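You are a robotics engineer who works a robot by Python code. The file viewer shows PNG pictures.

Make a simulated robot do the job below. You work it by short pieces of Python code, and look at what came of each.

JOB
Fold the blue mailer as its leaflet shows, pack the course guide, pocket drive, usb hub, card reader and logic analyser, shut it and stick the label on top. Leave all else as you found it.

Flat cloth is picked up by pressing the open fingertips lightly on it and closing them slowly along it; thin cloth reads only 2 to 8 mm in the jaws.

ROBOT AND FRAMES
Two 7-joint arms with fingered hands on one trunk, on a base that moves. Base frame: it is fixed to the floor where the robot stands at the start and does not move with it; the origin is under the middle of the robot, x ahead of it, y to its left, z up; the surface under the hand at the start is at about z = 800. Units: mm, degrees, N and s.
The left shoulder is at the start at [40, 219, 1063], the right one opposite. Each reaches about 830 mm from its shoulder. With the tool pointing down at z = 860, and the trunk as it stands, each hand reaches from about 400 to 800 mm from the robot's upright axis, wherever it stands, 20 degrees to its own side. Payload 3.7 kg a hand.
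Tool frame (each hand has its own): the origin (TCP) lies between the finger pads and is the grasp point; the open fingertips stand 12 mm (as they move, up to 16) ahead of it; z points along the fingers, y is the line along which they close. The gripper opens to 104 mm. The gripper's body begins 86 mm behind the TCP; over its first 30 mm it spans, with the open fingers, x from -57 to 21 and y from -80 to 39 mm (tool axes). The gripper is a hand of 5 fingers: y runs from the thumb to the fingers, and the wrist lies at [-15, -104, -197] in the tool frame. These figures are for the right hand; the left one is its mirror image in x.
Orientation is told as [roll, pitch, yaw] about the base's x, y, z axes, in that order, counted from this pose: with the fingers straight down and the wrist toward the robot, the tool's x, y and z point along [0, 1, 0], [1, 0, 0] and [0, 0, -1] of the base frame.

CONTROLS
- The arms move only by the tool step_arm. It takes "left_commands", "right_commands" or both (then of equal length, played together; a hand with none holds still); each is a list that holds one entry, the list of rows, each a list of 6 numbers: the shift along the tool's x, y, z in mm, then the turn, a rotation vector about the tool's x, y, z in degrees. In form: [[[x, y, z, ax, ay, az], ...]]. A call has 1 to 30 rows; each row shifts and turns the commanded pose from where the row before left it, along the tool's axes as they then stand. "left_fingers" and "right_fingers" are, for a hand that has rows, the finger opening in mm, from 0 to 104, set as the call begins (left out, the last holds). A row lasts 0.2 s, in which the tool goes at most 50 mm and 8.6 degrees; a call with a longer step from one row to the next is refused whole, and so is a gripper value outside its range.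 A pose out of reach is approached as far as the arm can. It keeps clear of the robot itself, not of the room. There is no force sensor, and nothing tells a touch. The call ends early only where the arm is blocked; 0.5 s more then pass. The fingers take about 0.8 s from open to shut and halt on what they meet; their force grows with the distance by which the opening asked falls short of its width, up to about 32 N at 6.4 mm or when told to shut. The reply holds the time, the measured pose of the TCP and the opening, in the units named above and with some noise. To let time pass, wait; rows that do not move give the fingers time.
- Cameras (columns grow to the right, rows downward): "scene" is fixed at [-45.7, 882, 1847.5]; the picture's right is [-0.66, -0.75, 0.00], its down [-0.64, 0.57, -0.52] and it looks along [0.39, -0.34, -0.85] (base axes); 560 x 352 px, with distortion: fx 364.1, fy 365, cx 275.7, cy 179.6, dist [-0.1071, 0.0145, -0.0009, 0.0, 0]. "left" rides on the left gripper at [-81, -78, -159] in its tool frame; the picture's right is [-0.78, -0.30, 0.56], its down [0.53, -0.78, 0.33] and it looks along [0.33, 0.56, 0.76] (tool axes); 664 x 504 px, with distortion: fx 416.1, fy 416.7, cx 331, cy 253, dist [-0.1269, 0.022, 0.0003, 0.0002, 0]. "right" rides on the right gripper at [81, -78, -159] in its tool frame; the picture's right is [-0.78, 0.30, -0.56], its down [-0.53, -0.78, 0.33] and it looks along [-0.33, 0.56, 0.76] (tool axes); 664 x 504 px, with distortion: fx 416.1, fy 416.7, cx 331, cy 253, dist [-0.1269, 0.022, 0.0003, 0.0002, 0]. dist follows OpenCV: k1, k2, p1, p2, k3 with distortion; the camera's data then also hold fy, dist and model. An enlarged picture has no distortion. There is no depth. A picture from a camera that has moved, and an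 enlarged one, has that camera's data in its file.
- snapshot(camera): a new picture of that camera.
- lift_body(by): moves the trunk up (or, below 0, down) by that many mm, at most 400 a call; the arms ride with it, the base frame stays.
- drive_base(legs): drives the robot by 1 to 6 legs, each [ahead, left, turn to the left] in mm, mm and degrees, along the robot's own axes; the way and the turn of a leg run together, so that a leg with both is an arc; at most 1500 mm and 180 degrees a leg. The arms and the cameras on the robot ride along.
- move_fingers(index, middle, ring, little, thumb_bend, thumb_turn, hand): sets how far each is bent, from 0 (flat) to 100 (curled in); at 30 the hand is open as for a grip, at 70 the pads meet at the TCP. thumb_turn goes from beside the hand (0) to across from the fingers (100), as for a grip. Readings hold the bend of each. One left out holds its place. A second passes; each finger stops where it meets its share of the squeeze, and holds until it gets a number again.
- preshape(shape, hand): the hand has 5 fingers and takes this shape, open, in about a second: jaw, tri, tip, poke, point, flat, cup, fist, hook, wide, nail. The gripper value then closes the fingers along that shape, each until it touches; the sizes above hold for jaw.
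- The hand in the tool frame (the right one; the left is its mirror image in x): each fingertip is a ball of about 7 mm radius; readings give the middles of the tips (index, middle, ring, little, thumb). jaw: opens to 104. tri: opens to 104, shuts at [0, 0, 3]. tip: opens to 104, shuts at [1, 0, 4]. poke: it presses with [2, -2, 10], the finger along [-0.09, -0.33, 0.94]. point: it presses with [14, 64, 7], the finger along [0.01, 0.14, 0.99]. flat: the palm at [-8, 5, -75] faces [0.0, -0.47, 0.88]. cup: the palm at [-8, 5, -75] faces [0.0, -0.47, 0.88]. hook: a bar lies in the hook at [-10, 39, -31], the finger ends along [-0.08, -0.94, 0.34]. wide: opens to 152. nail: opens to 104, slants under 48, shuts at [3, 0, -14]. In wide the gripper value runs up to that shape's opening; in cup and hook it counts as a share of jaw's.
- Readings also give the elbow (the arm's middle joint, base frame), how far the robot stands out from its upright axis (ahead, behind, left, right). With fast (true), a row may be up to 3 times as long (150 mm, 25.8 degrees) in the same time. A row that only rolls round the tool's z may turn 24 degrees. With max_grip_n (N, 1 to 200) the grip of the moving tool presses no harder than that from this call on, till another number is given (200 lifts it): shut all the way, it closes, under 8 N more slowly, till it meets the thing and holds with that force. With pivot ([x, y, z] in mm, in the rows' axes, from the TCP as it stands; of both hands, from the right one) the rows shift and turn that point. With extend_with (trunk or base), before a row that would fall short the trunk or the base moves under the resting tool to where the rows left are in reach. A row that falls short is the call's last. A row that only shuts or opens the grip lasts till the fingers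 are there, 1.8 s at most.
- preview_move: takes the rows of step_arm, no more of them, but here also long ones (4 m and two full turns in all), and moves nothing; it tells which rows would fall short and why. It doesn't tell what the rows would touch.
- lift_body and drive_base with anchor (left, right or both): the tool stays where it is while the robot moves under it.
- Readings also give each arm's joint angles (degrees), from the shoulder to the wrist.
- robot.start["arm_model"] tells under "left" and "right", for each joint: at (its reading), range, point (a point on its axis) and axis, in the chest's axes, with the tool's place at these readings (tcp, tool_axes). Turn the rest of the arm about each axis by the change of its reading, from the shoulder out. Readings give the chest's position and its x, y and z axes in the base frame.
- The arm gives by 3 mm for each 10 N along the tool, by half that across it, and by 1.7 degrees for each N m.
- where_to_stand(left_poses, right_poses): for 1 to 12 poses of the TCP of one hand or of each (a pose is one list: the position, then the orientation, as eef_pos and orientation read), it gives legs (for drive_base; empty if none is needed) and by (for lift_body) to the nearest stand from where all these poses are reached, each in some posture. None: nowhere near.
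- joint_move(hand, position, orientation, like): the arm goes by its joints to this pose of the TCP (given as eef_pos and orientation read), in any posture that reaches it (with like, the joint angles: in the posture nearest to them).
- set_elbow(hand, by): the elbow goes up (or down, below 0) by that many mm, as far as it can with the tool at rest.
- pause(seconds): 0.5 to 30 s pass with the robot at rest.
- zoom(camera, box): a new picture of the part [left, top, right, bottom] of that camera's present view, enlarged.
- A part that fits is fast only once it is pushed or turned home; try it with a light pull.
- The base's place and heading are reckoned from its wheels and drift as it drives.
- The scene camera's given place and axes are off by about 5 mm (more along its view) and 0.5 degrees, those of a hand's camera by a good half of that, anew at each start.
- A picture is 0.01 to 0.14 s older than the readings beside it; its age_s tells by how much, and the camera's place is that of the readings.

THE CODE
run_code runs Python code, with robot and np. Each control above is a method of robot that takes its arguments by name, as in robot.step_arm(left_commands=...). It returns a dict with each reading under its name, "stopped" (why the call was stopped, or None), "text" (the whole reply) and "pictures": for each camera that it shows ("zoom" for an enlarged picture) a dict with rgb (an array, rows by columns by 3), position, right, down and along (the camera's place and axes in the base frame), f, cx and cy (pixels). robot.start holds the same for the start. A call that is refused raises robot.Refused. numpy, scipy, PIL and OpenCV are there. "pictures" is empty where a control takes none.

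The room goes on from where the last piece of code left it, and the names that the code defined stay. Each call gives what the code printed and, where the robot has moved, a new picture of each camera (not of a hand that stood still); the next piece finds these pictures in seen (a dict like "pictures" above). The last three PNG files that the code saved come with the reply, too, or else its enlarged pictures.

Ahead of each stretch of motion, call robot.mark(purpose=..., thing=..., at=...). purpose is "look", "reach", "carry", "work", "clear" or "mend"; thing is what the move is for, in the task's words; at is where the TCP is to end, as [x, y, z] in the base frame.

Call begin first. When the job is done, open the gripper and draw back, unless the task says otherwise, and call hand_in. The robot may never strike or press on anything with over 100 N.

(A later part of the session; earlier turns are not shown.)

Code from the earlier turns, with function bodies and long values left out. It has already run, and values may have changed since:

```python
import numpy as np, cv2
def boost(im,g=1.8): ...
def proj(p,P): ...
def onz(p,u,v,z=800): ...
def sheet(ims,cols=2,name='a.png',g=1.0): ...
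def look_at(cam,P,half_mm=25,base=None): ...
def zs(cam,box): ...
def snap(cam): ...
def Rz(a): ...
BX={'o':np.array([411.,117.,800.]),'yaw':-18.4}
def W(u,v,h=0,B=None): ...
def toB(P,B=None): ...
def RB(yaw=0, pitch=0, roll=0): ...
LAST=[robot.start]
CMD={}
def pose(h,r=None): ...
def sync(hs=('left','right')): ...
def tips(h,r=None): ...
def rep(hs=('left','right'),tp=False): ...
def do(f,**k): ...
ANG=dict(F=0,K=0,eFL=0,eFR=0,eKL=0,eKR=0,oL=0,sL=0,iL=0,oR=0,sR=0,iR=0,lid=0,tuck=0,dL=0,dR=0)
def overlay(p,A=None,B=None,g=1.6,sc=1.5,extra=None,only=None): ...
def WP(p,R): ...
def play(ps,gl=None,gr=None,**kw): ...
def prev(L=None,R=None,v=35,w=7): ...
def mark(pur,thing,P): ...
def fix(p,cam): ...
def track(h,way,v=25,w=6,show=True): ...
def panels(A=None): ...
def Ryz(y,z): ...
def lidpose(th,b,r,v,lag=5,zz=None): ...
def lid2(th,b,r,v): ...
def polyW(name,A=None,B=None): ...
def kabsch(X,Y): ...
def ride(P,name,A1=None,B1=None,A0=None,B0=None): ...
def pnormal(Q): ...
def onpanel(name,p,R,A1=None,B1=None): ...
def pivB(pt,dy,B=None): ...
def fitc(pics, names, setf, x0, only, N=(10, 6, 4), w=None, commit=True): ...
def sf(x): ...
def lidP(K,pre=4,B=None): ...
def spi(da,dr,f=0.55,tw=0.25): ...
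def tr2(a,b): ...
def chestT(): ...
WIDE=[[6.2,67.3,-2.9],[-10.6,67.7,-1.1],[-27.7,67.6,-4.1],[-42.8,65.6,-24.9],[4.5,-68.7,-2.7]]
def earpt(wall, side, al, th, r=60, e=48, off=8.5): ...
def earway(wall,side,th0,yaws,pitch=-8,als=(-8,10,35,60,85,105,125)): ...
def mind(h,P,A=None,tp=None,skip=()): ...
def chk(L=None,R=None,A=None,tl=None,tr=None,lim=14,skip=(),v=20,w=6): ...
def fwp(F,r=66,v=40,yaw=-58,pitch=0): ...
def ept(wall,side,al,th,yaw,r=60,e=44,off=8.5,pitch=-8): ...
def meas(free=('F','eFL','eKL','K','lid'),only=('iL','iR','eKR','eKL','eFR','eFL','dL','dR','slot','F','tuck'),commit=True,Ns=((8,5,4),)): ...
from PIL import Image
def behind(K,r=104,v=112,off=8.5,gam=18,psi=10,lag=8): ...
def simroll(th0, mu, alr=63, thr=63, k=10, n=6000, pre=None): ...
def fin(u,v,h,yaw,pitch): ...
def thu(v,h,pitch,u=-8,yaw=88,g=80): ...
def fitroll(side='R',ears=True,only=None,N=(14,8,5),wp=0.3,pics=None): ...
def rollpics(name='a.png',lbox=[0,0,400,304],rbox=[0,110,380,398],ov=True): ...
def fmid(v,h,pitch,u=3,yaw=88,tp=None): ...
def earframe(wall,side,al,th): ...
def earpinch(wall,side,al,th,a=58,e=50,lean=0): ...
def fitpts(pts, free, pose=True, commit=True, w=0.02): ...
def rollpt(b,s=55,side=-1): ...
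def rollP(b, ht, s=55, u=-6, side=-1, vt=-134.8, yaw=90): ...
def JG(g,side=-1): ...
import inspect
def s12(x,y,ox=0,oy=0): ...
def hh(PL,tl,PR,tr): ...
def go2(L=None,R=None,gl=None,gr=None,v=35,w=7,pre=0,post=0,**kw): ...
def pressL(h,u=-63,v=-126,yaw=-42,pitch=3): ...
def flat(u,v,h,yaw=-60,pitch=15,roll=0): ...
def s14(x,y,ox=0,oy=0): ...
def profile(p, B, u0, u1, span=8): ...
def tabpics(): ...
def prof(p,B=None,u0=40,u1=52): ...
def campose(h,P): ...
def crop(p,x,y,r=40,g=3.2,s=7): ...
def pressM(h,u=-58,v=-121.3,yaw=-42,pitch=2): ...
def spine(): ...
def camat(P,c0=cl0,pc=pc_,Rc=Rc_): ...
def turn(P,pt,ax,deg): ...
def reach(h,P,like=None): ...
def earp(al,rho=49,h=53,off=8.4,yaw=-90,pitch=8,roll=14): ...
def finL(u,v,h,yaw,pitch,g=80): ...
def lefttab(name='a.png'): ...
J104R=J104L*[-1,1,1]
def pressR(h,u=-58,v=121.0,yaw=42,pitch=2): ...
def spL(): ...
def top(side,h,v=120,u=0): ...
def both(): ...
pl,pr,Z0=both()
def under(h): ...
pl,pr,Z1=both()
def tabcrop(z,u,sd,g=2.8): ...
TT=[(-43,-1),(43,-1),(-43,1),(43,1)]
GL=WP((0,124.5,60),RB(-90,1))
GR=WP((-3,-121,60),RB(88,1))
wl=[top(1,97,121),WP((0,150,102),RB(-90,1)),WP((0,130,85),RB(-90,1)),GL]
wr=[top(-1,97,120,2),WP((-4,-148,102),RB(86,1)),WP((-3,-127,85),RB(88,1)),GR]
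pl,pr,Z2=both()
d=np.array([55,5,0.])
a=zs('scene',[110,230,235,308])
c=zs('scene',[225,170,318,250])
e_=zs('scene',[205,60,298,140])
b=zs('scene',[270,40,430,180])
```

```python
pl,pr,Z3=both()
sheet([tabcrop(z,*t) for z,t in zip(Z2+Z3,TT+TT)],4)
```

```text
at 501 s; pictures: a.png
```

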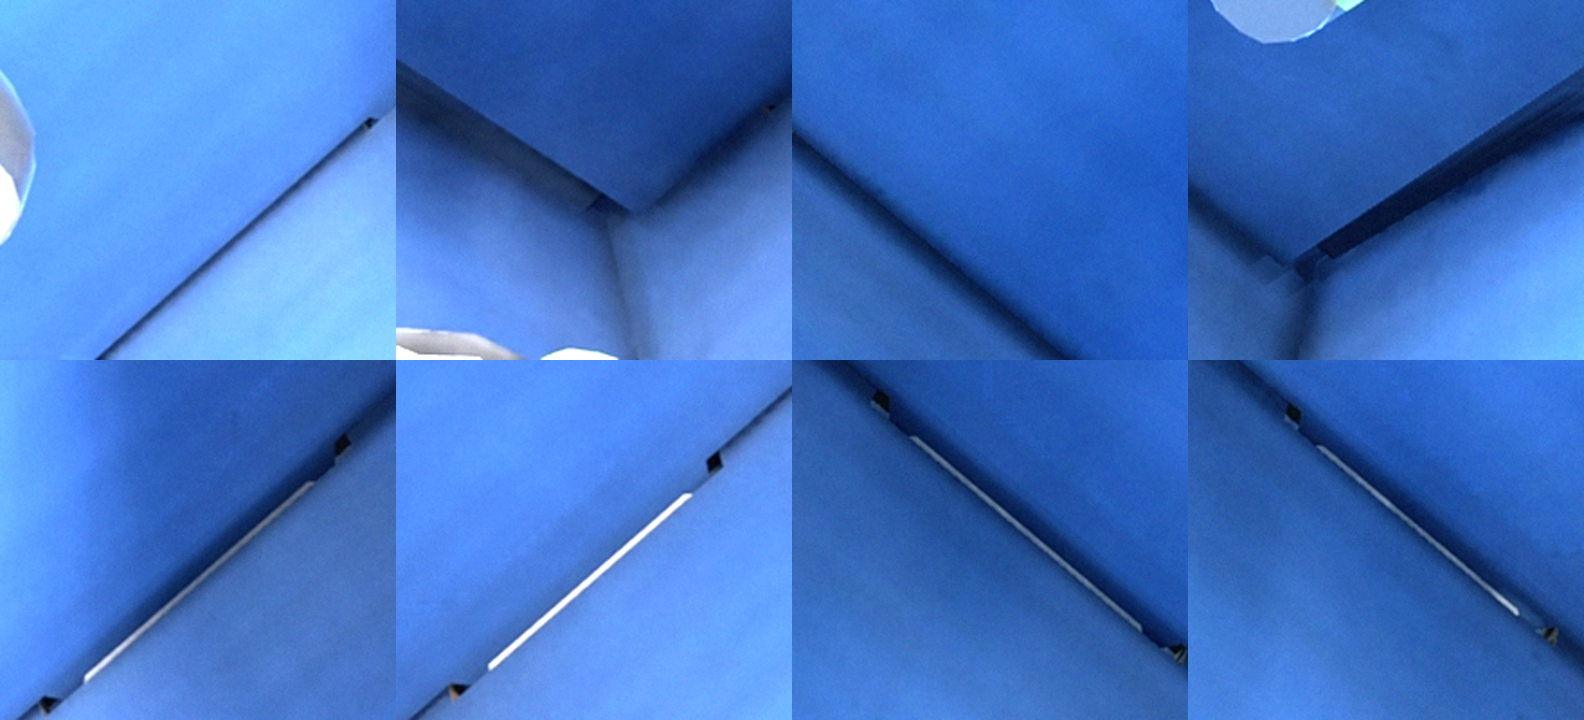

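```python
wl=[WP((0,128,85),RB(-90,1)),WP((0,148,104),RB(-90,1)),top(1,98,123)]; wr=[WP((-3,-124,85),RB(88,1)),WP((-4,-146,104),RB(86,1)),top(-1,97,119.5,2)]
mark('clear','blue mailer',wl[-1])
go2(L=wl,R=wr,gl=104,gr=104,v=24,pre=2,max_grip_n=200); rep(tp=True)
pl,pr,Z4=both()
sheet([tabcrop(z,*t) for z,t in zip(Z3+Z4,TT+TT)],4,'b.png')
zr=look_at('right',W(-35,-120,85),36,pr); zl=look_at('left',W(-35,120,85),36,pl)
sheet([overlay(zl,g=2.4,sc=1.2,only=['none'],extra=under('left')),overlay(zr,g=2.6,sc=1.2,only=['none'],extra=under('right'))],2)
```

```text
t 504.1 stopped None chest [-138.2, 263.5, 1213.2]
left B [ -1.8 185.2  99.4] err [ 0.7  3.6 -1.2] 0.1 gap 99.2 q [ 60  27 -38  46  84 -95 -88] elbow [ 252  502 1090]
   tipsB [[-7.9, 127.4, 97.6], [9.1, 126.2, 96.1], [27.1, 125.9, 100.4], [41.3, 130.9, 118.5], [-1.4, 244.0, 96.2]] 
   tipsT [[-6.1, 57.8, 2.8], [10.9, 59.0, 4.3], [28.8, 59.3, 0.0], [43.0, 54.6, -18.2], [0.4, -58.8, 2.2]] [31.0, 30.0, 30.0, 33.0, 32.0, 97.0]
right B [  -7.6 -177.8  100.2] err [-1.  -0.2  0.6] 0.3 gap 102.3 q [ 51  35 -49  85  82 -72 -44] elbow [ -19 -184 1056]
   tipsB [[-7.4, -121.7, 97.9], [9.4, -120.1, 97.4], [26.6, -122.1, 100.2], [40.4, -127.8, 118.9], [-13.7, -236.4, 97.1]] 
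   tipsT [[5.7, 55.7, 3.1], [-10.9, 59.1, 3.8], [-28.2, 58.9, 1.1], [-42.6, 55.0, -17.6], [-0.1, -59.0, 2.2]] [31.0, 30.0, 30.0, 32.0, 30.0, 97.0]
at 504 s; pictures: scene, right, left, b.png, a.png
```

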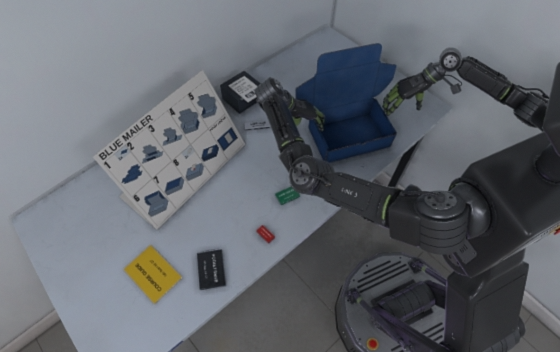

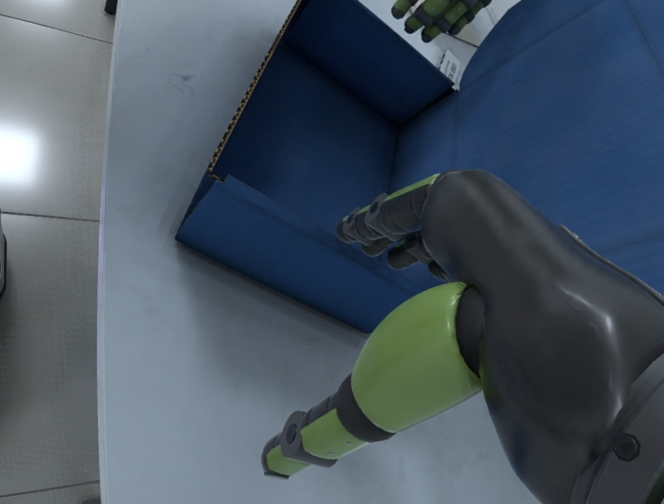

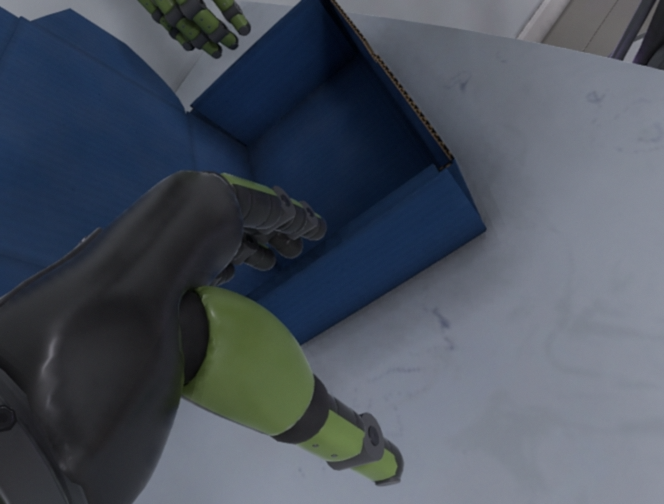

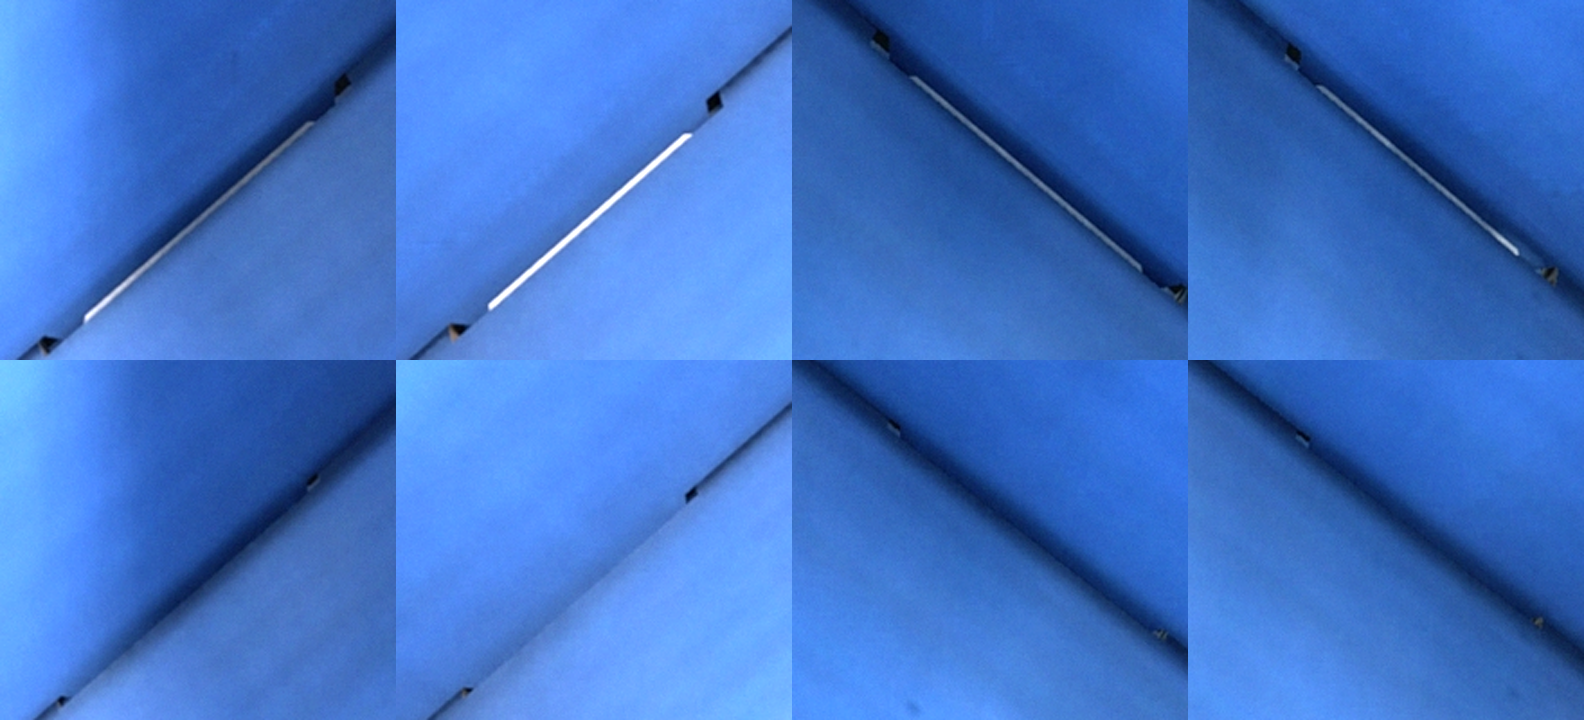

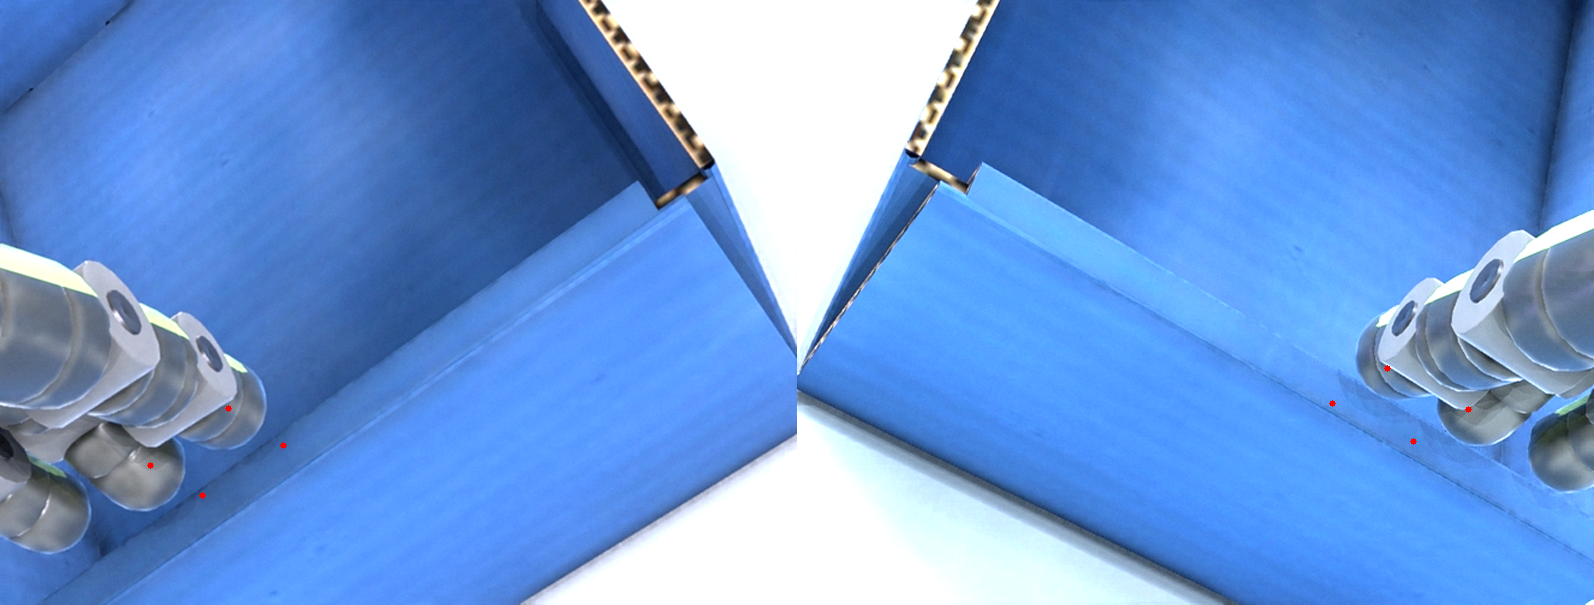

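```python
def rect(p,pts,z,f=s14,off=(0,0)):
    X=np.array([onz(p,*f(x,y,*off),801.7+z) for x,y in pts])[:,:2]; c=X.mean(0); a=((X[1]-X[0])+(X[2]-X[3]))/2; b=((X[3]-X[0])+(X[2]-X[1]))/2
    if np.linalg.norm(b)>np.linalg.norm(a): a,b=b,a
    an=(np.degrees(np.arctan2(a[1],a[0]))+90)%180-90; bn=(np.degrees(np.arctan2(b[1],b[0])))%180-90
    print('c',c.round(1),'L',np.linalg.norm(a).round(1),'W',np.linalg.norm(b).round(1),'ang',round(an,1),round(bn,1)); return c,an,np.linalg.norm(a),np.linalg.norm(b)
IT={}
IT['guide']=rect(a,[(270,94),(459,286),(285,454),(97,245)],4)
IT['drive']=rect(a,[(552,141),(700,118),(722,330),(567,358)],14)
IT['reader']=rect(c,[(1198,144),(1311,93),(1351,154),(1235,210)],13,off=(784,0))
IT['logic']=rect(c,[(1121,334),(1197,406),(1160,444),(1082,371)],12,off=(784,0))
IT['hub']=rect(e_,[(352,876),(514,861),(518,896),(355,912)],14,off=(0,490))
IT['label']=rect(e_,[(254,650),(351,591),(468,689),(372,751)],70,off=(0,490))
g=zs('scene',[118,240,211,305]); Image.fromarray(cv2.resize(boost(g['rgb'],1.8),None,fx=2.5,fy=2.5,interpolation=cv2.INTER_CUBIC)).save('a.png')
print(g['position'])
```

```text
c [441.8 951.8] L 148.8 W 105.9 ang 6.4 6.4
c [333.9 812.1] L 108.5 W 73.9 ang -31.5 -31.9
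c [368.  476.5] L 69.6 W 43.7 ang 76.1 75.4
c [312.4 619.1] L 55.5 W 27.6 ang 3.3 5.4
c [657.3 356.8] L 100.0 W 28.4 ang 55.0 54.2
c [783.8 306.7] L 115.8 W 77.6 ang -0.1 0.2
[ -46.41587616  884.9618126  1848.21826897]
at 504 s; pictures: a.png
```

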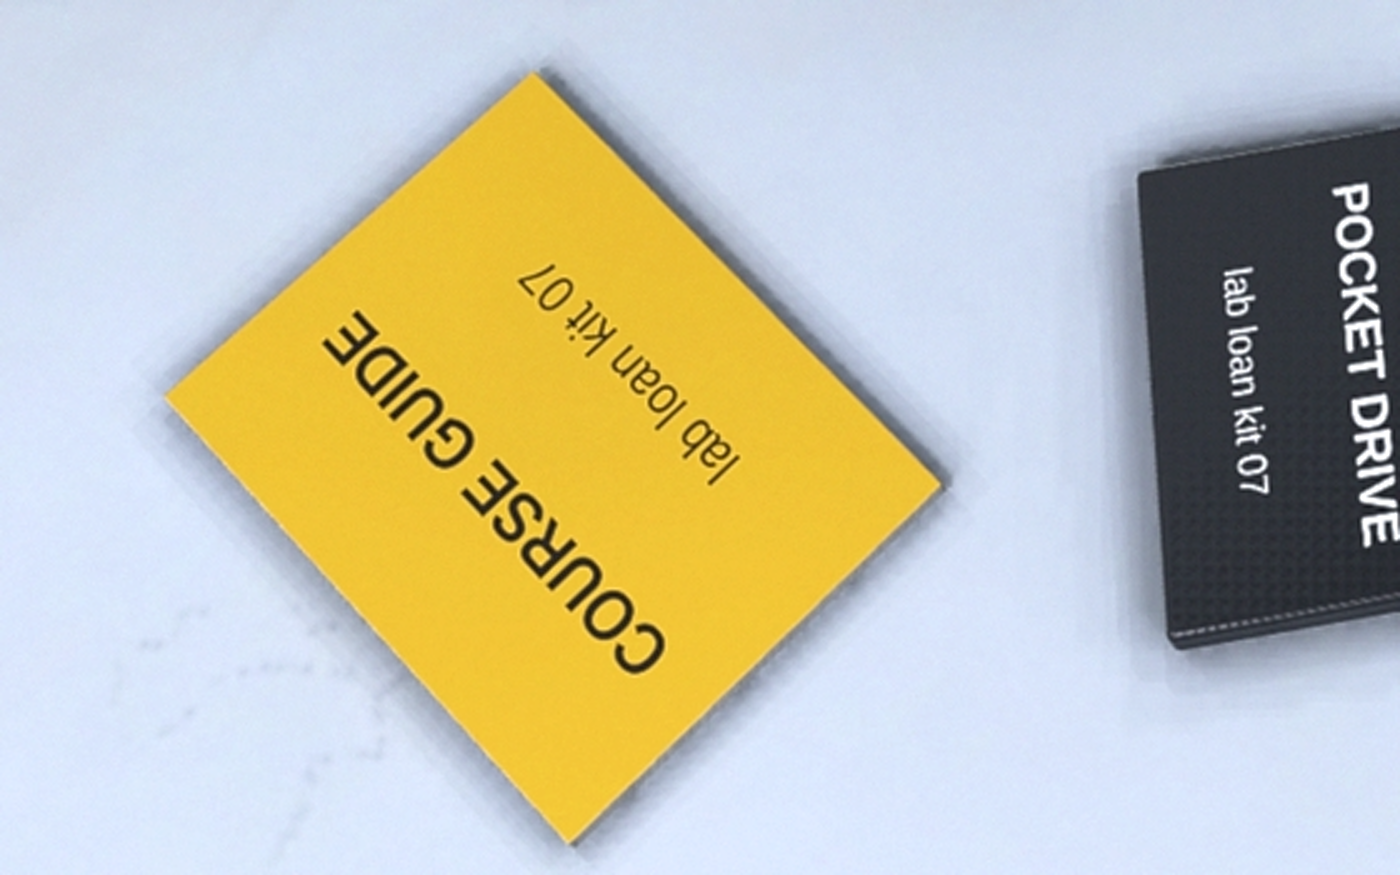

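```python
print(WIDE.tolist() if hasattr(WIDE,'tolist') else WIDE); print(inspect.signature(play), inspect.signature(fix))
def base(): x,y,h=LAST[0]['robot x, y, heading']; return np.array([x,y,0.]),h
def PW(x,y,z,yaw=0,pitch=0,roll=0): return (np.array([x,y,z],float),RB(yaw,pitch,roll))
def rebase(P,frm,to):
    R=Rz(to[1]-frm[1]); return (to[0]+R@(P[0]-frm[0]),R@P[1])
def leg(to):
    b,h=base(); d=Rz(-h)@(np.array([to[0][0],to[0][1],0])-b); dh=to[1]-h
    a=np.radians(dh)
    if abs(a)>1e-3:
        M=np.array([[np.sin(a),-(1-np.cos(a))],[1-np.cos(a),np.sin(a)]])/a; d[:2]=np.linalg.solve(M,d[:2])
    return [float(d[0]),float(d[1]),float(dh)]
ST1=(np.array([-105,850,0.]),0.)
gL=PW(442,952,935,-83.6); gR=PW(334,812,925,58.3)
L1=rebase(gL,ST1,base()); R1=rebase(gR,ST1,base())
print(toB(L1[0]).round(),toB(R1[0]).round(),leg(ST1))
wl=[(CMD['left'][0]+[-8,-5,32],CMD['left'][1]),L1]; wr=[(CMD['right'][0]+[-10,5,28],CMD['right'][1]),R1]
chk(L=wl,R=wr,tl=WIDE,tr=J104R,lim=25); prev(L=wl,R=wr)
# sweep of the hands during the drive
b0=base()
for t in np.linspace(0,1,9):
    bt=(b0[0]+(ST1[0]-b0[0])*t,b0[1]+(ST1[1]-b0[1])*t)
    o=[]
    for h,P,tp in(('left',L1,WIDE),('right',R1,J104R)):
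        m=mind(h,rebase(P,b0,bt),None,tp); k=min(m,key=lambda k:m[k][0]); o.append((k,round(m[k][0])))
    print(round(t,2),o)
```

```text
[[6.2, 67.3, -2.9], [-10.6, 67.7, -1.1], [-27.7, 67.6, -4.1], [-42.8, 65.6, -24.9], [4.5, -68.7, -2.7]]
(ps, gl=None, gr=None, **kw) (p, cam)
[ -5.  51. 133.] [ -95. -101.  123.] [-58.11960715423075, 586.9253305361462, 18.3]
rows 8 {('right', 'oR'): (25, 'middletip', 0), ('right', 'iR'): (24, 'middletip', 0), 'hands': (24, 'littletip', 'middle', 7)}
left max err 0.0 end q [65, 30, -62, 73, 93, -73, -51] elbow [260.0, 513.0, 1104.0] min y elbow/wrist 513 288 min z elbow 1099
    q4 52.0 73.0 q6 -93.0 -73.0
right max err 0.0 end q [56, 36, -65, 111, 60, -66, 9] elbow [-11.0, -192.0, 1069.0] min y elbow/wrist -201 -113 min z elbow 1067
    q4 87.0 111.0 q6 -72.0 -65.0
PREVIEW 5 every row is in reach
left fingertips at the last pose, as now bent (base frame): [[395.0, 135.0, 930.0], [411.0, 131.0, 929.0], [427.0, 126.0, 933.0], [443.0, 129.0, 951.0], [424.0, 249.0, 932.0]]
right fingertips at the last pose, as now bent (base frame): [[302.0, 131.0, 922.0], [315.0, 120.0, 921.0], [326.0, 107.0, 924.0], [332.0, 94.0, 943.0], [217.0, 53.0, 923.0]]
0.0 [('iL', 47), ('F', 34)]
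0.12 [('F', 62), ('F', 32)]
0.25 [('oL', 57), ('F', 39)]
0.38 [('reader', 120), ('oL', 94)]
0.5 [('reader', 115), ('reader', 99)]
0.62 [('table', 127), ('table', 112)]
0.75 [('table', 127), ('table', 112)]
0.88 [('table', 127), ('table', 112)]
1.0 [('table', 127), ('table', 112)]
at 504 s; pictures: scene
```

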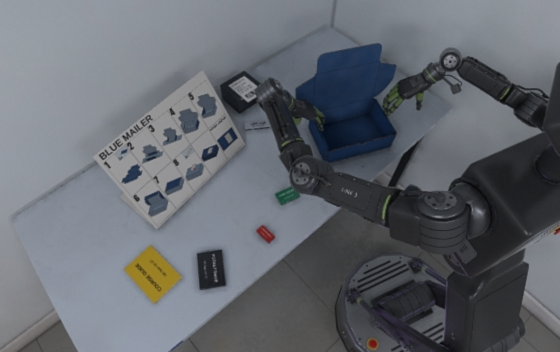

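```python
gR=PW(318,780,930,58.3); R1=rebase(gR,ST1,base()); wr[-1]=R1
mark('reach','course guide',gL)
go2(L=wl,R=wr,v=36)
b0=base(); r=do(robot.drive_base,legs=[leg(ST1)]); sync(); rep(); print(base(),r['text'][:160])
pl=snap('left'); pr=snap('right')
def item(k,z):
    c,an,L,Wd=IT[k]; return [np.r_[c,801.7+z]+Rz(an)@np.array([sx*L/2,sy*Wd/2,0]) for sx,sy in((1,1),(1,-1),(-1,-1),(-1,1))]
sheet([overlay(pl,g=1.5,sc=1.2,only=['none'],extra=item('guide',4)+item('drive',14)),overlay(pr,g=1.6,sc=1.2,only=['none'],extra=item('guide',4)+item('drive',14))],2)
```

```text
t 509.9 stopped None chest [-102.3, 857.7, 1214.1]
left B [-302.3  764.7  130.4] err [0. 0. 0.] 0.0 gap 99.2 q [ 56  23 -42  72  78 -84 -52] elbow [ 187 1191 1058]
right B [-343.2  553.4  127. ] err [0. 0. 0.] 0.0 gap 102.3 q [ 45  38 -52 118  59 -73   4] elbow [ 128  453 1037]
(array([-106.1,  857.8,    0. ]), -0.3) time_s: 509.9
left_eef_pos: [443.9, 961.6, 932.1]
left_orientation: [-0.2, 0.1, -83.6]
left_finger_gap: 99.2
left_shape: jaw
left_bend: [31.0, 30.0, 30.0, 33.0,
at 510 s; pictures: scene, right, left, a.png
```

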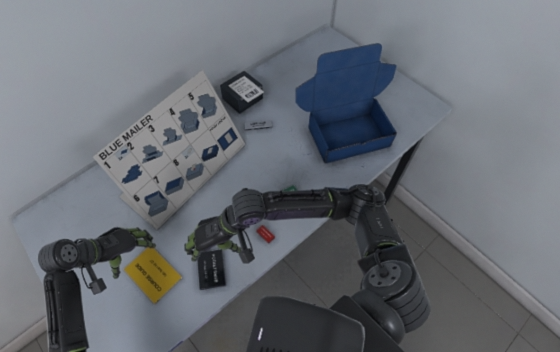

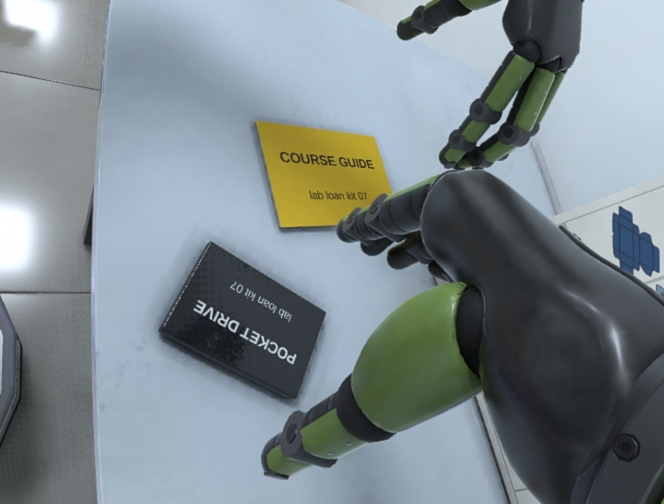

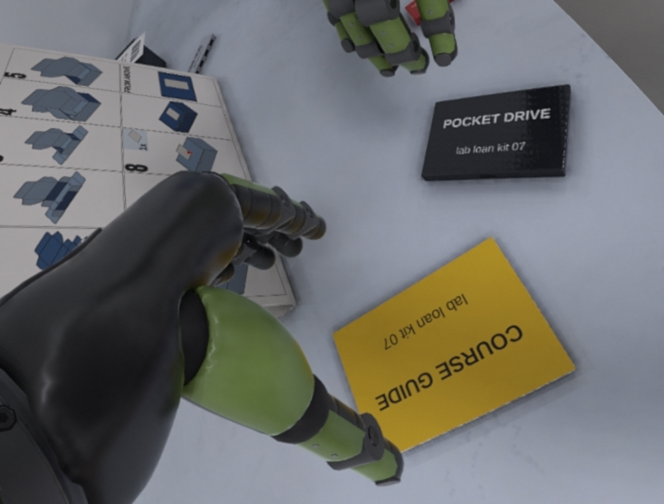

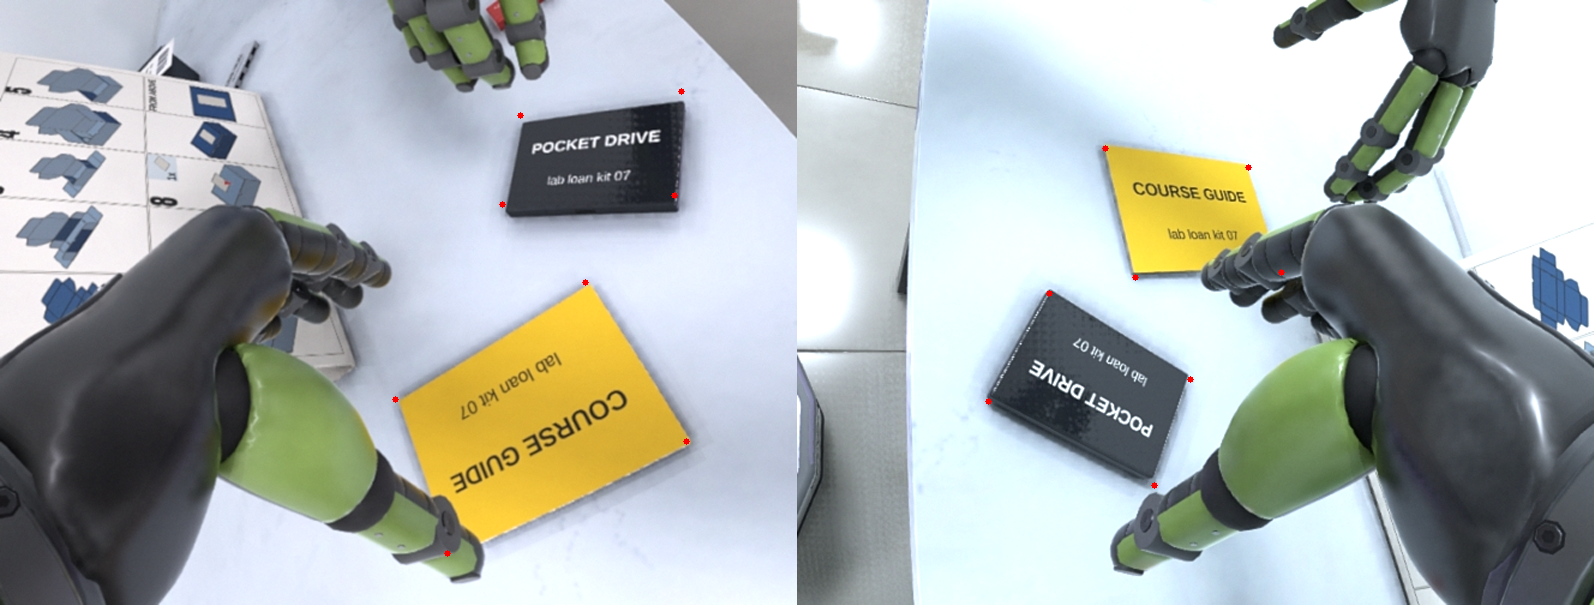

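```python
z1=zs('left',[505,330,616,414]); z2=zs('right',[240,175,351,259]); z3=zs('left',[410,70,590,206]); z4=zs('right',[140,230,360,410])
sheet([overlay(z,g=1.6,sc=1.2,only=['none']) for z in(z1,z2,z3,z4)],2)
for z in(z1,z2,z3,z4): print(z['f'],z['position'].round())
```

```text
2107.2 [ 354. 1031. 1091.]
2464.9 [ 207.  765. 1089.]
1376.6 [ 354. 1031. 1091.]
1116.9 [ 207.  765. 1089.]
at 510 s; pictures: a.png
```

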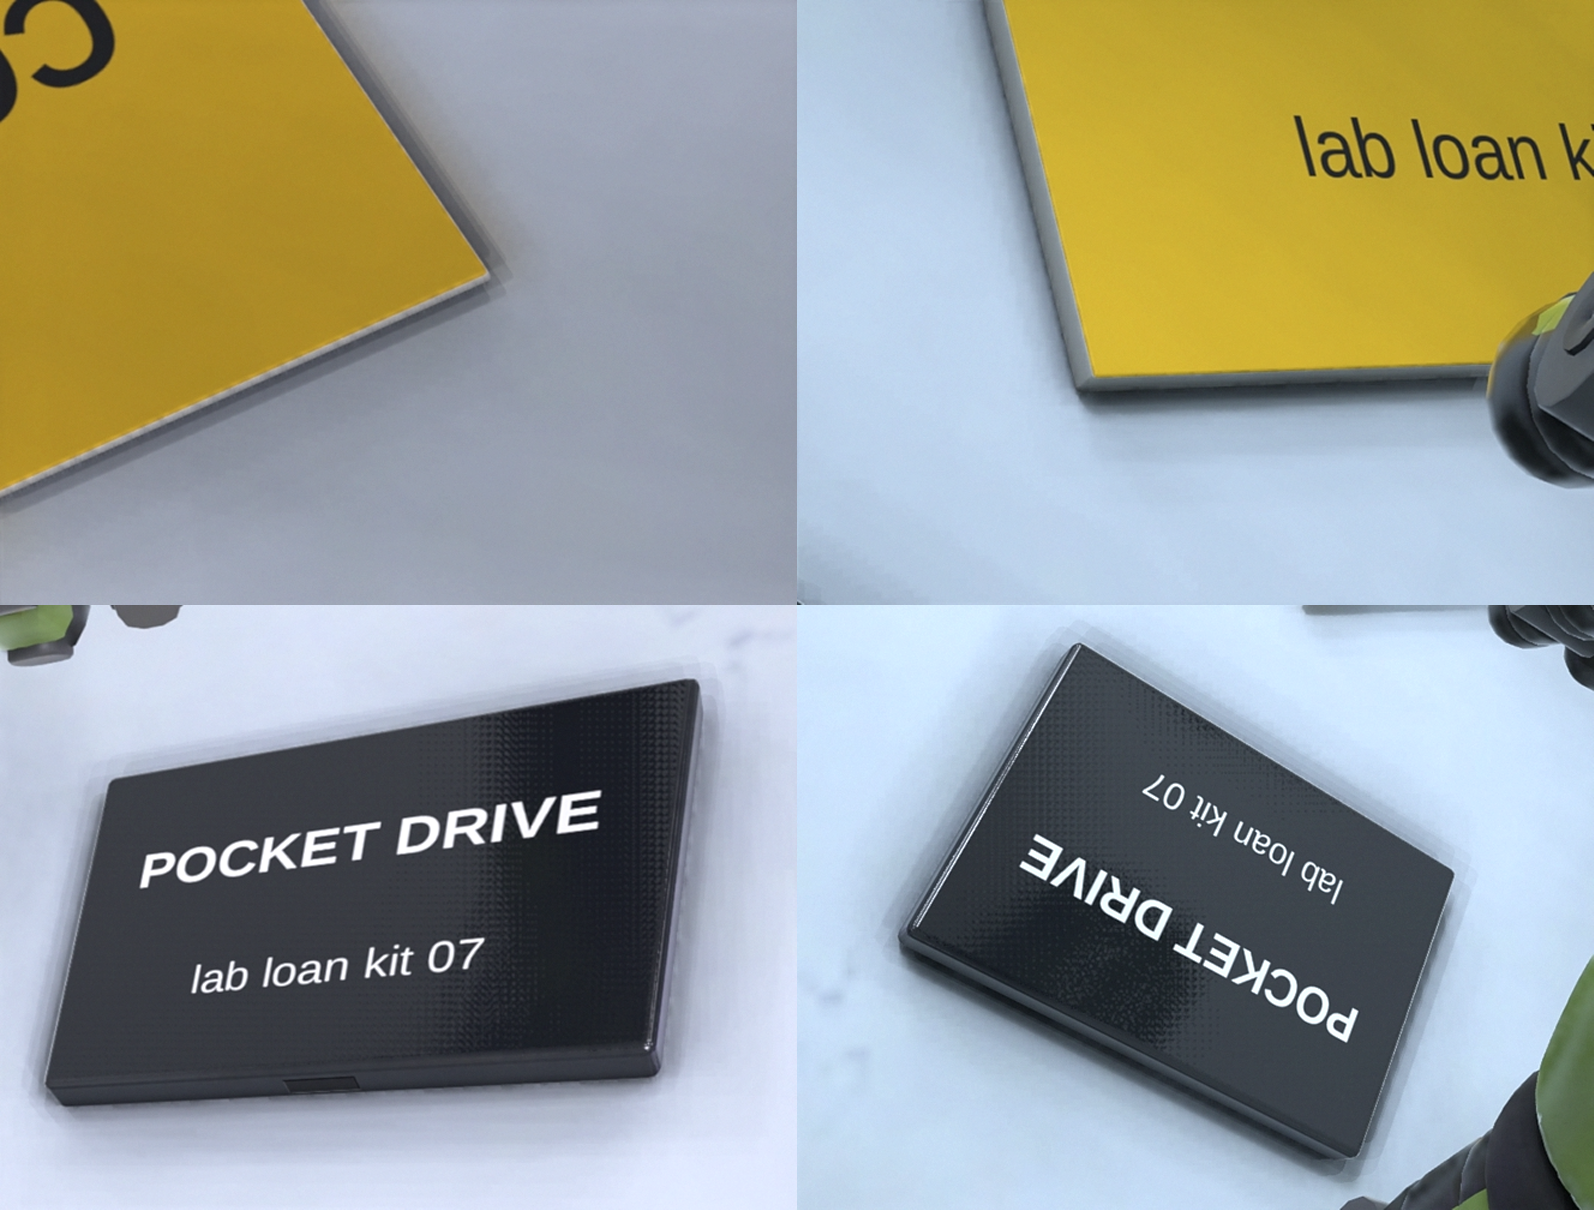

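```python
def height(p,top,bot):
    Xb=onz(p,*bot,801.7); hs=np.arange(0,30,.1); d=[np.linalg.norm(proj(p,Xb+[0,0,h])[0]-top) for h in hs]; j=int(np.argmin(d)); print('bottom',Xb.round(1),'h',round(hs[j],1),'res',round(d[j],1)); return hs[j]
height(z2,s12(1094,376,797),s12(1078,396,797))
height(z3,s12(47,1082,0,605),s12(65,1104,0,605)); height(z3,s12(650,1047,0,605),s12(657,1075,0,605))
rect(z4,[(1076,643),(1455,873),(1362,1150),(908,930)],12,f=s12,off=(797,605))
rect(z3,[(110,779),(698,679),(655,1047),(46,1082)],12,f=s12,off=(0,605))
for p,uvs in((pl,[(492,237),(576,368),(333,334)]),(pr,[(256,121),(279,227),(377,136)])):
    print([onz(p,*uv,807.7).round(1).tolist() for uv in uvs])
print(onz(z1,*s12(489,272),807.7),onz(z2,*s12(1094,376,797),807.7))
print([x.round(1).tolist() for x in item('guide',6)])
```

```text
bottom [373.1 893.7 801.7] h 5.0 res 4.6
bottom [399.9 817.8 801.7] h 9.7 res 0.1
bottom [307.8 874.8 801.7] h 9.8 res 0.6
c [335.2 816.1] L 108.5 W 71.8 ang -30.9 -31.2
c [334.9 817.1] L 108.3 W 72.2 ang -31.9 -31.3
[[371.7, 894.7, 807.7], [359.7, 997.2, 807.7], [517.2, 911.0, 807.7]]
[[360.2, 996.8, 807.7], [370.2, 893.6, 807.7], [510.8, 1016.2, 807.7]]
[359.72948382 997.44171402 807.7       ] [372.10010565 893.7799434  807.7       ]
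[[509.8, 1012.7, 807.7], [521.7, 907.5, 807.7], [373.8, 890.9, 807.7], [362.0, 996.1, 807.7]]
at 510 s; pictures: none, as the robot has not moved
```

```python
IT['guide']=(np.array([440,954.3]),6.7,148,104.5); IT['drive']=(np.array([335,816.5]),-31.3,108.5,72.5)
def TPW(t,p,yaw,pitch=0,roll=0):
    R=RB(yaw,pitch,roll); return (np.array(p,float)-R@np.array(t,float),R)
gG=lambda h: TPW((2,0,0),(440,954.3,801.7+h),-83.3,0.8)
mark('reach','course guide',gG(11))
do(robot.preshape,shape='wide',hand='left')
go2(L=[gG(60),gG(15)],gl=121,v=26,post=1); rep(('left',))
print(LAST[0]['left_fingertips'],[(t-[0,0,801.7]).round(1).tolist() for t in tips('left')])
G0=[np.r_[IT['guide'][0],0],Rz(IT['guide'][1])]
print([((t-G0[0])@G0[1]-[0,0,801.7]).round(1).tolist() for t in tips('left')])
pl=snap('left'); pr=snap('right'); z=look_at('right',[447,900,808],45,pr)
sheet([overlay(pl,g=1.5,sc=1.2,only=['none'],extra=item('guide',6))]+([overlay(z,g=1.6,sc=1.2,only=['none'])] if z else []),2)
```

```text
t 512.3 stopped None chest [-102.4, 859.4, 1212.5]
left B [-306.1  754.5   14.2] err [-1.7 -1.  -0.8] 0.1 gap 121.2 q [ 47  20 -43  63  75 -73 -63] elbow [ 164 1176 1016]
[[-5.7, 67.4, -2.2], [10.4, 67.9, -1.1], [28.3, 67.6, -4.4], [43.5, 65.3, -25.4], [-0.3, -67.2, -4.2]] [[438.3, 886.3, 17.5], [454.3, 887.7, 16.3], [472.1, 890.1, 19.6], [486.9, 894.5, 40.5], [428.0, 1020.7, 17.3]]
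[[-9.6, -67.3, 17.5], [6.5, -67.8, 16.3], [24.4, -67.5, 19.6], [39.6, -64.8, 40.5], [-4.2, 67.3, 17.3]]
at 512 s; pictures: scene, left, a.png
```

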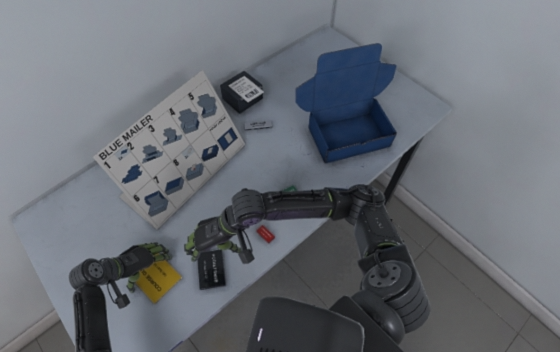

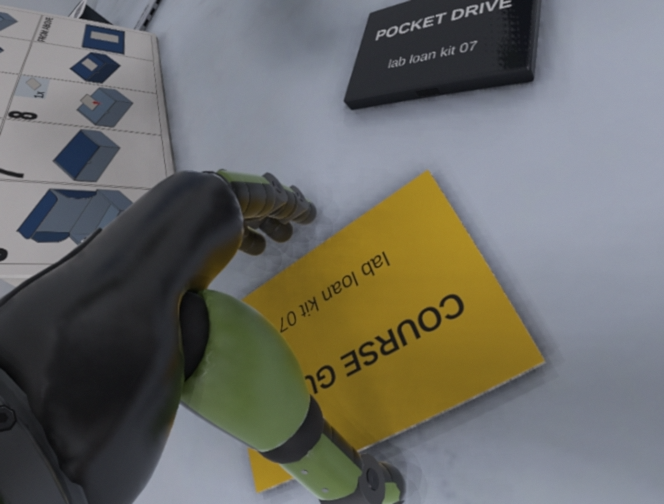

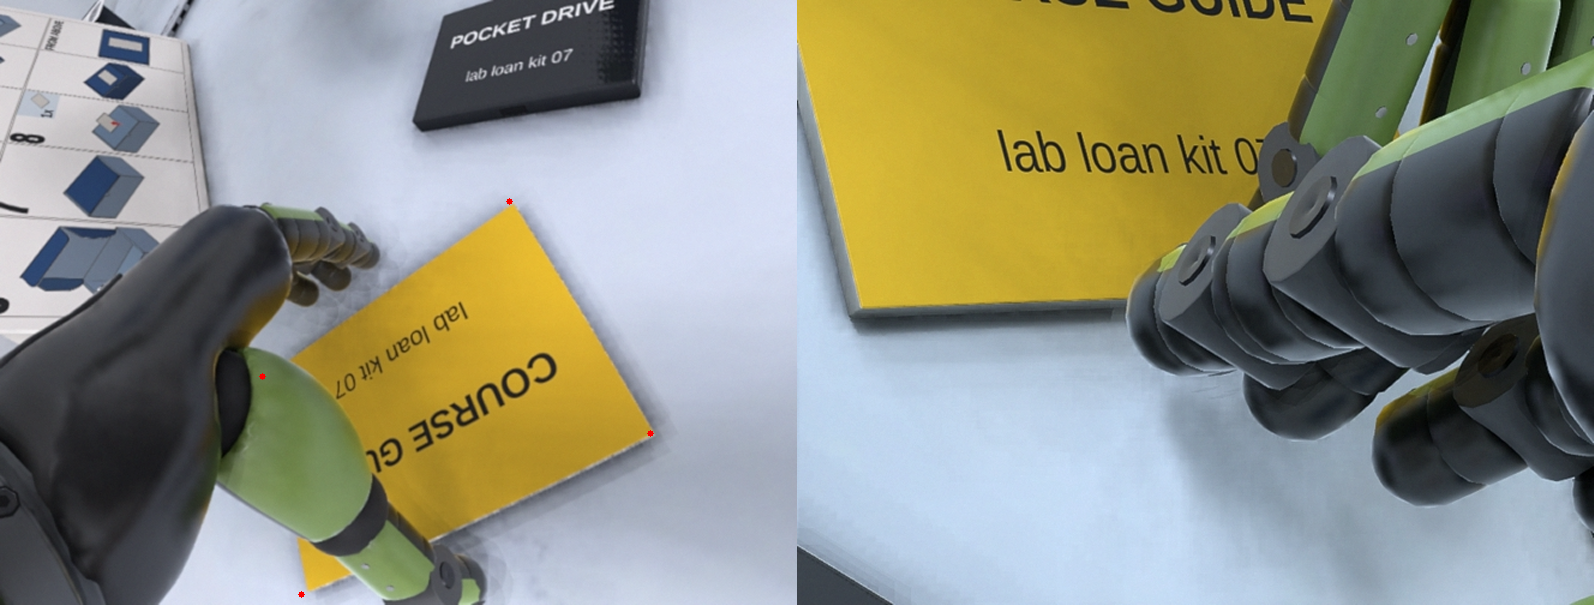

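```python
gG=lambda h: TPW((-1,0,0),(440,954.3,801.7+h),-83.3,0.6)
go2(L=[gG(5.5)],v=6); print([(t[2]-801.7).round(1) for t in tips('left')])
go2(L=[gG(5.5)],gl=0,post=3,max_grip_n=18); print(LAST[0]['left_finger_gap'],[((t-G0[0])@G0[1]-[0,0,801.7]).round(1).tolist() for t in tips('left')]); rep(('left',))
mark('carry','course guide',gG(40))
go2(L=[gG(16),gG(40)],v=8); print(LAST[0]['left_finger_gap'],LAST[0]['left_fingertips'])
pl=snap('left'); pr=snap('right'); z=look_at('right',[420,930,830],70,pr)
sheet([overlay(pl,g=1.5,sc=1.2,only=['none'],extra=item('guide',34))]+([overlay(z,g=1.6,sc=1.2,only=['none'])] if z else []),2)
```

```text
[np.float64(9.9), np.float64(9.2), np.float64(12.1), np.float64(33.1), np.float64(10.1)]
101.9 [[-6.1, -53.9, 6.6], [11.1, -56.4, 6.9], [28.1, -51.4, 11.0], [43.1, -51.1, 27.7], [0.5, 60.0, 7.6]]
t 515.5 stopped None chest [-103.7, 858.4, 1212.7]
left B [-303.1  757.3    9.9] err [-1.2  0.3  4.4] 0.5 gap 101.9 q [ 47  19 -43  61  75 -73 -65] elbow [ 166 1170 1018]
80.9 [[-6.4, 52.0, 4.6], [11.3, 42.3, 3.3], [28.3, 37.6, 0.1], [43.3, 49.7, -14.6], [0.1, -46.0, 2.7]]
at 518 s; pictures: scene, left, a.png
```

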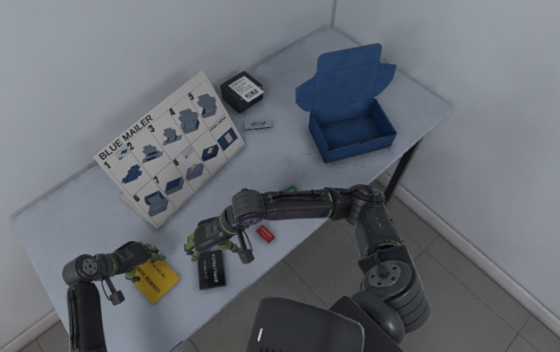

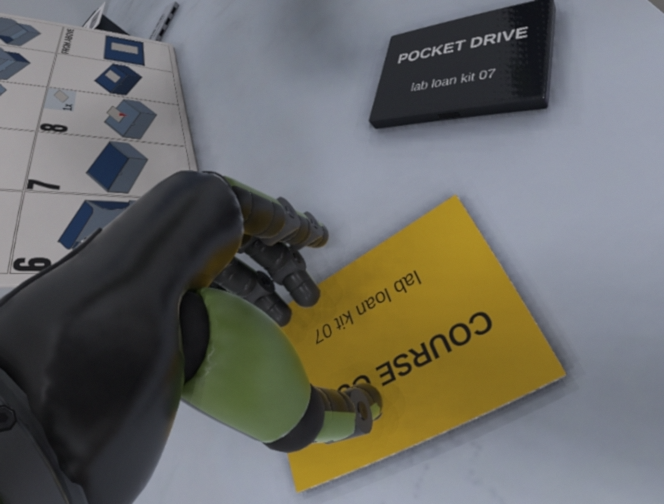

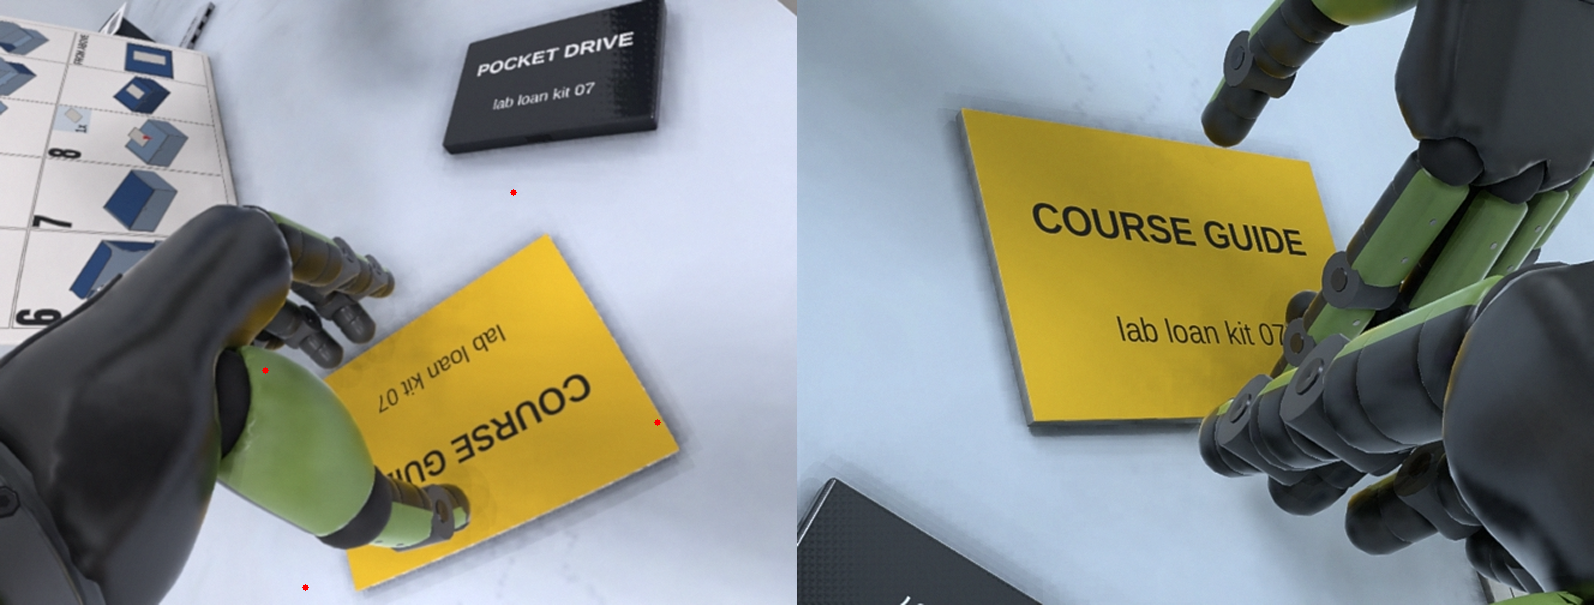

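```python
pr=snap('right'); ze=zs('right',[50,30,161,114]); ze2=zs('right',[40,250,151,334]); pl=snap('left')
sheet([overlay(ze,g=1.4,sc=1.2,only=['none']),overlay(ze2,g=1.4,sc=1.2,only=['none'])],2)
for z in(ze,ze2):
    row=z['rgb'][240:264].mean((0,2)); print([(i,int(row[i])) for i in range(240,400,6)])
print([onz(pl,*uv,807).round(1).tolist() for uv in[(457,196),(566,375),(297,492)]])
```

```text
[(240, 95), (246, 96), (252, 95), (258, 95), (264, 95), (270, 95), (276, 95), (282, 95), (288, 96), (294, 96), (300, 96), (306, 96), (312, 96), (318, 96), (324, 96), (330, 99), (336, 79), (342, 112), (348, 108), (354, 101), (360, 99), (366, 100), (372, 100), (378, 100), (384, 100), (390, 100), (396, 100)]
[(240, 72), (246, 73), (252, 72), (258, 72), (264, 73), (270, 74), (276, 73), (282, 73), (288, 73), (294, 73), (300, 73), (306, 72), (312, 72), (318, 74), (324, 153), (330, 139), (336, 136), (342, 127), (348, 127), (354, 139), (360, 136), (366, 137), (372, 137), (378, 137), (384, 137), (390, 136), (396, 136)]
[[370.1, 901.5, 807.0], [359.4, 1003.6, 807.0], [504.6, 1018.7, 807.0]]
at 521 s; pictures: a.png
```

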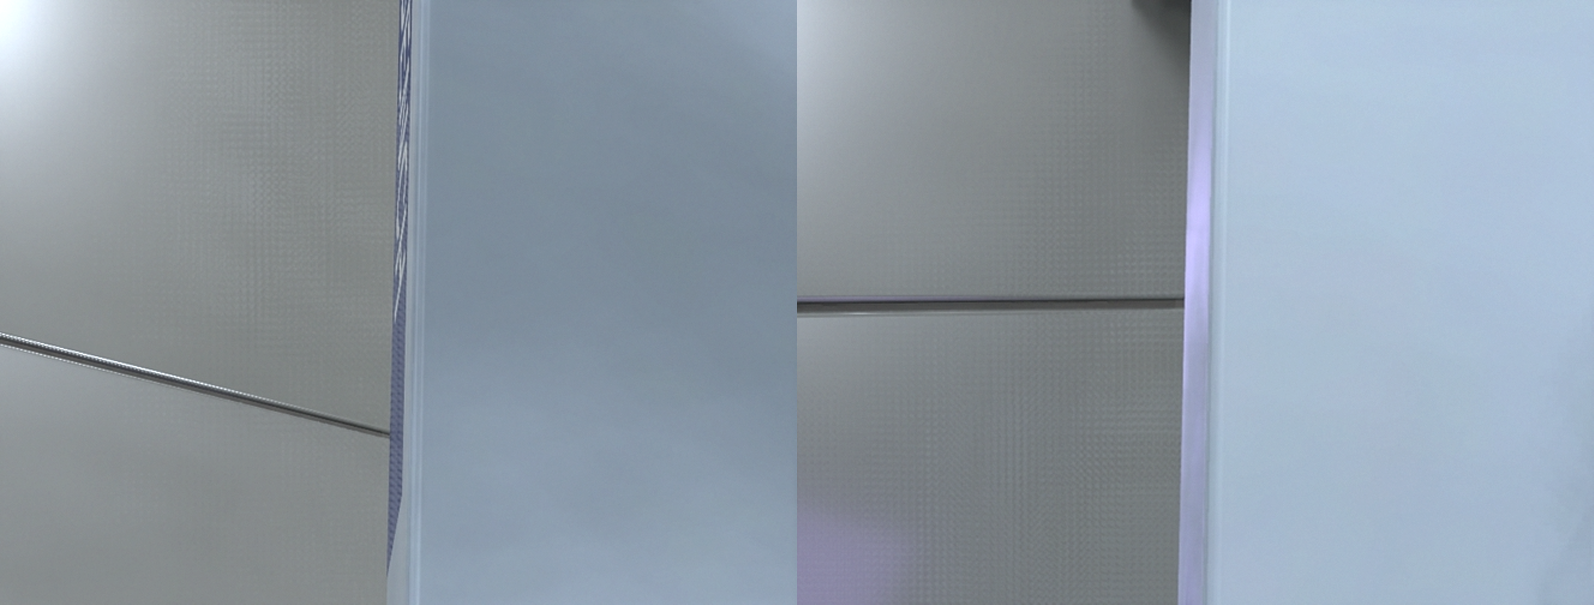

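```python
print([onz(ze,x,252,801.7).round(1) for x in(340,352)],[onz(ze2,x,252,801.7).round(1) for x in(347,358)])
EDGE=float(np.mean([onz(ze,340,252,801.7)[0],onz(ze2,347,252,801.7)[0]])); print(EDGE)
gc=np.array([438.3,960.5]); 
gS=lambda x,y,h,yaw: TPW((-1,0,0),(x,y,801.7+h),yaw,0.8)
endS=gS(EDGE+19,985,7.5,-90); grip=TPW((0,0,3.5),(EDGE-36,985,801.7-0.5),-90,0.8)
way=[gS(400,966,7.5,-85),gS(320,978,7.5,-88),endS]
print([hh(P,WIDE*[-1,1,1],pose('right'),None) for P in way+[grip]])
prev(L=[gS(*gc,7.5,-84)]+way+[grip]); track('left',[gS(*gc,7.5,-84)]+way+[grip])
```

```text
[array([ 231.1, 1022.1,  801.7]), array([ 232.6, 1022.7,  801.7])] [array([231.2, 840.8, 801.7]), array([232.3, 840.8, 801.7])]
231.11523972995693
Traceback (most recent call last):
  File "code213", line 7, in <module>
    print([hh(P,WIDE*[-1,1,1],pose('right'),None) for P in way+[grip]])
                ~~~~^~~~~~~~~
TypeError: can't multiply sequence by non-int of type 'list'
at 521 s; pictures: none, as the robot has not moved
```

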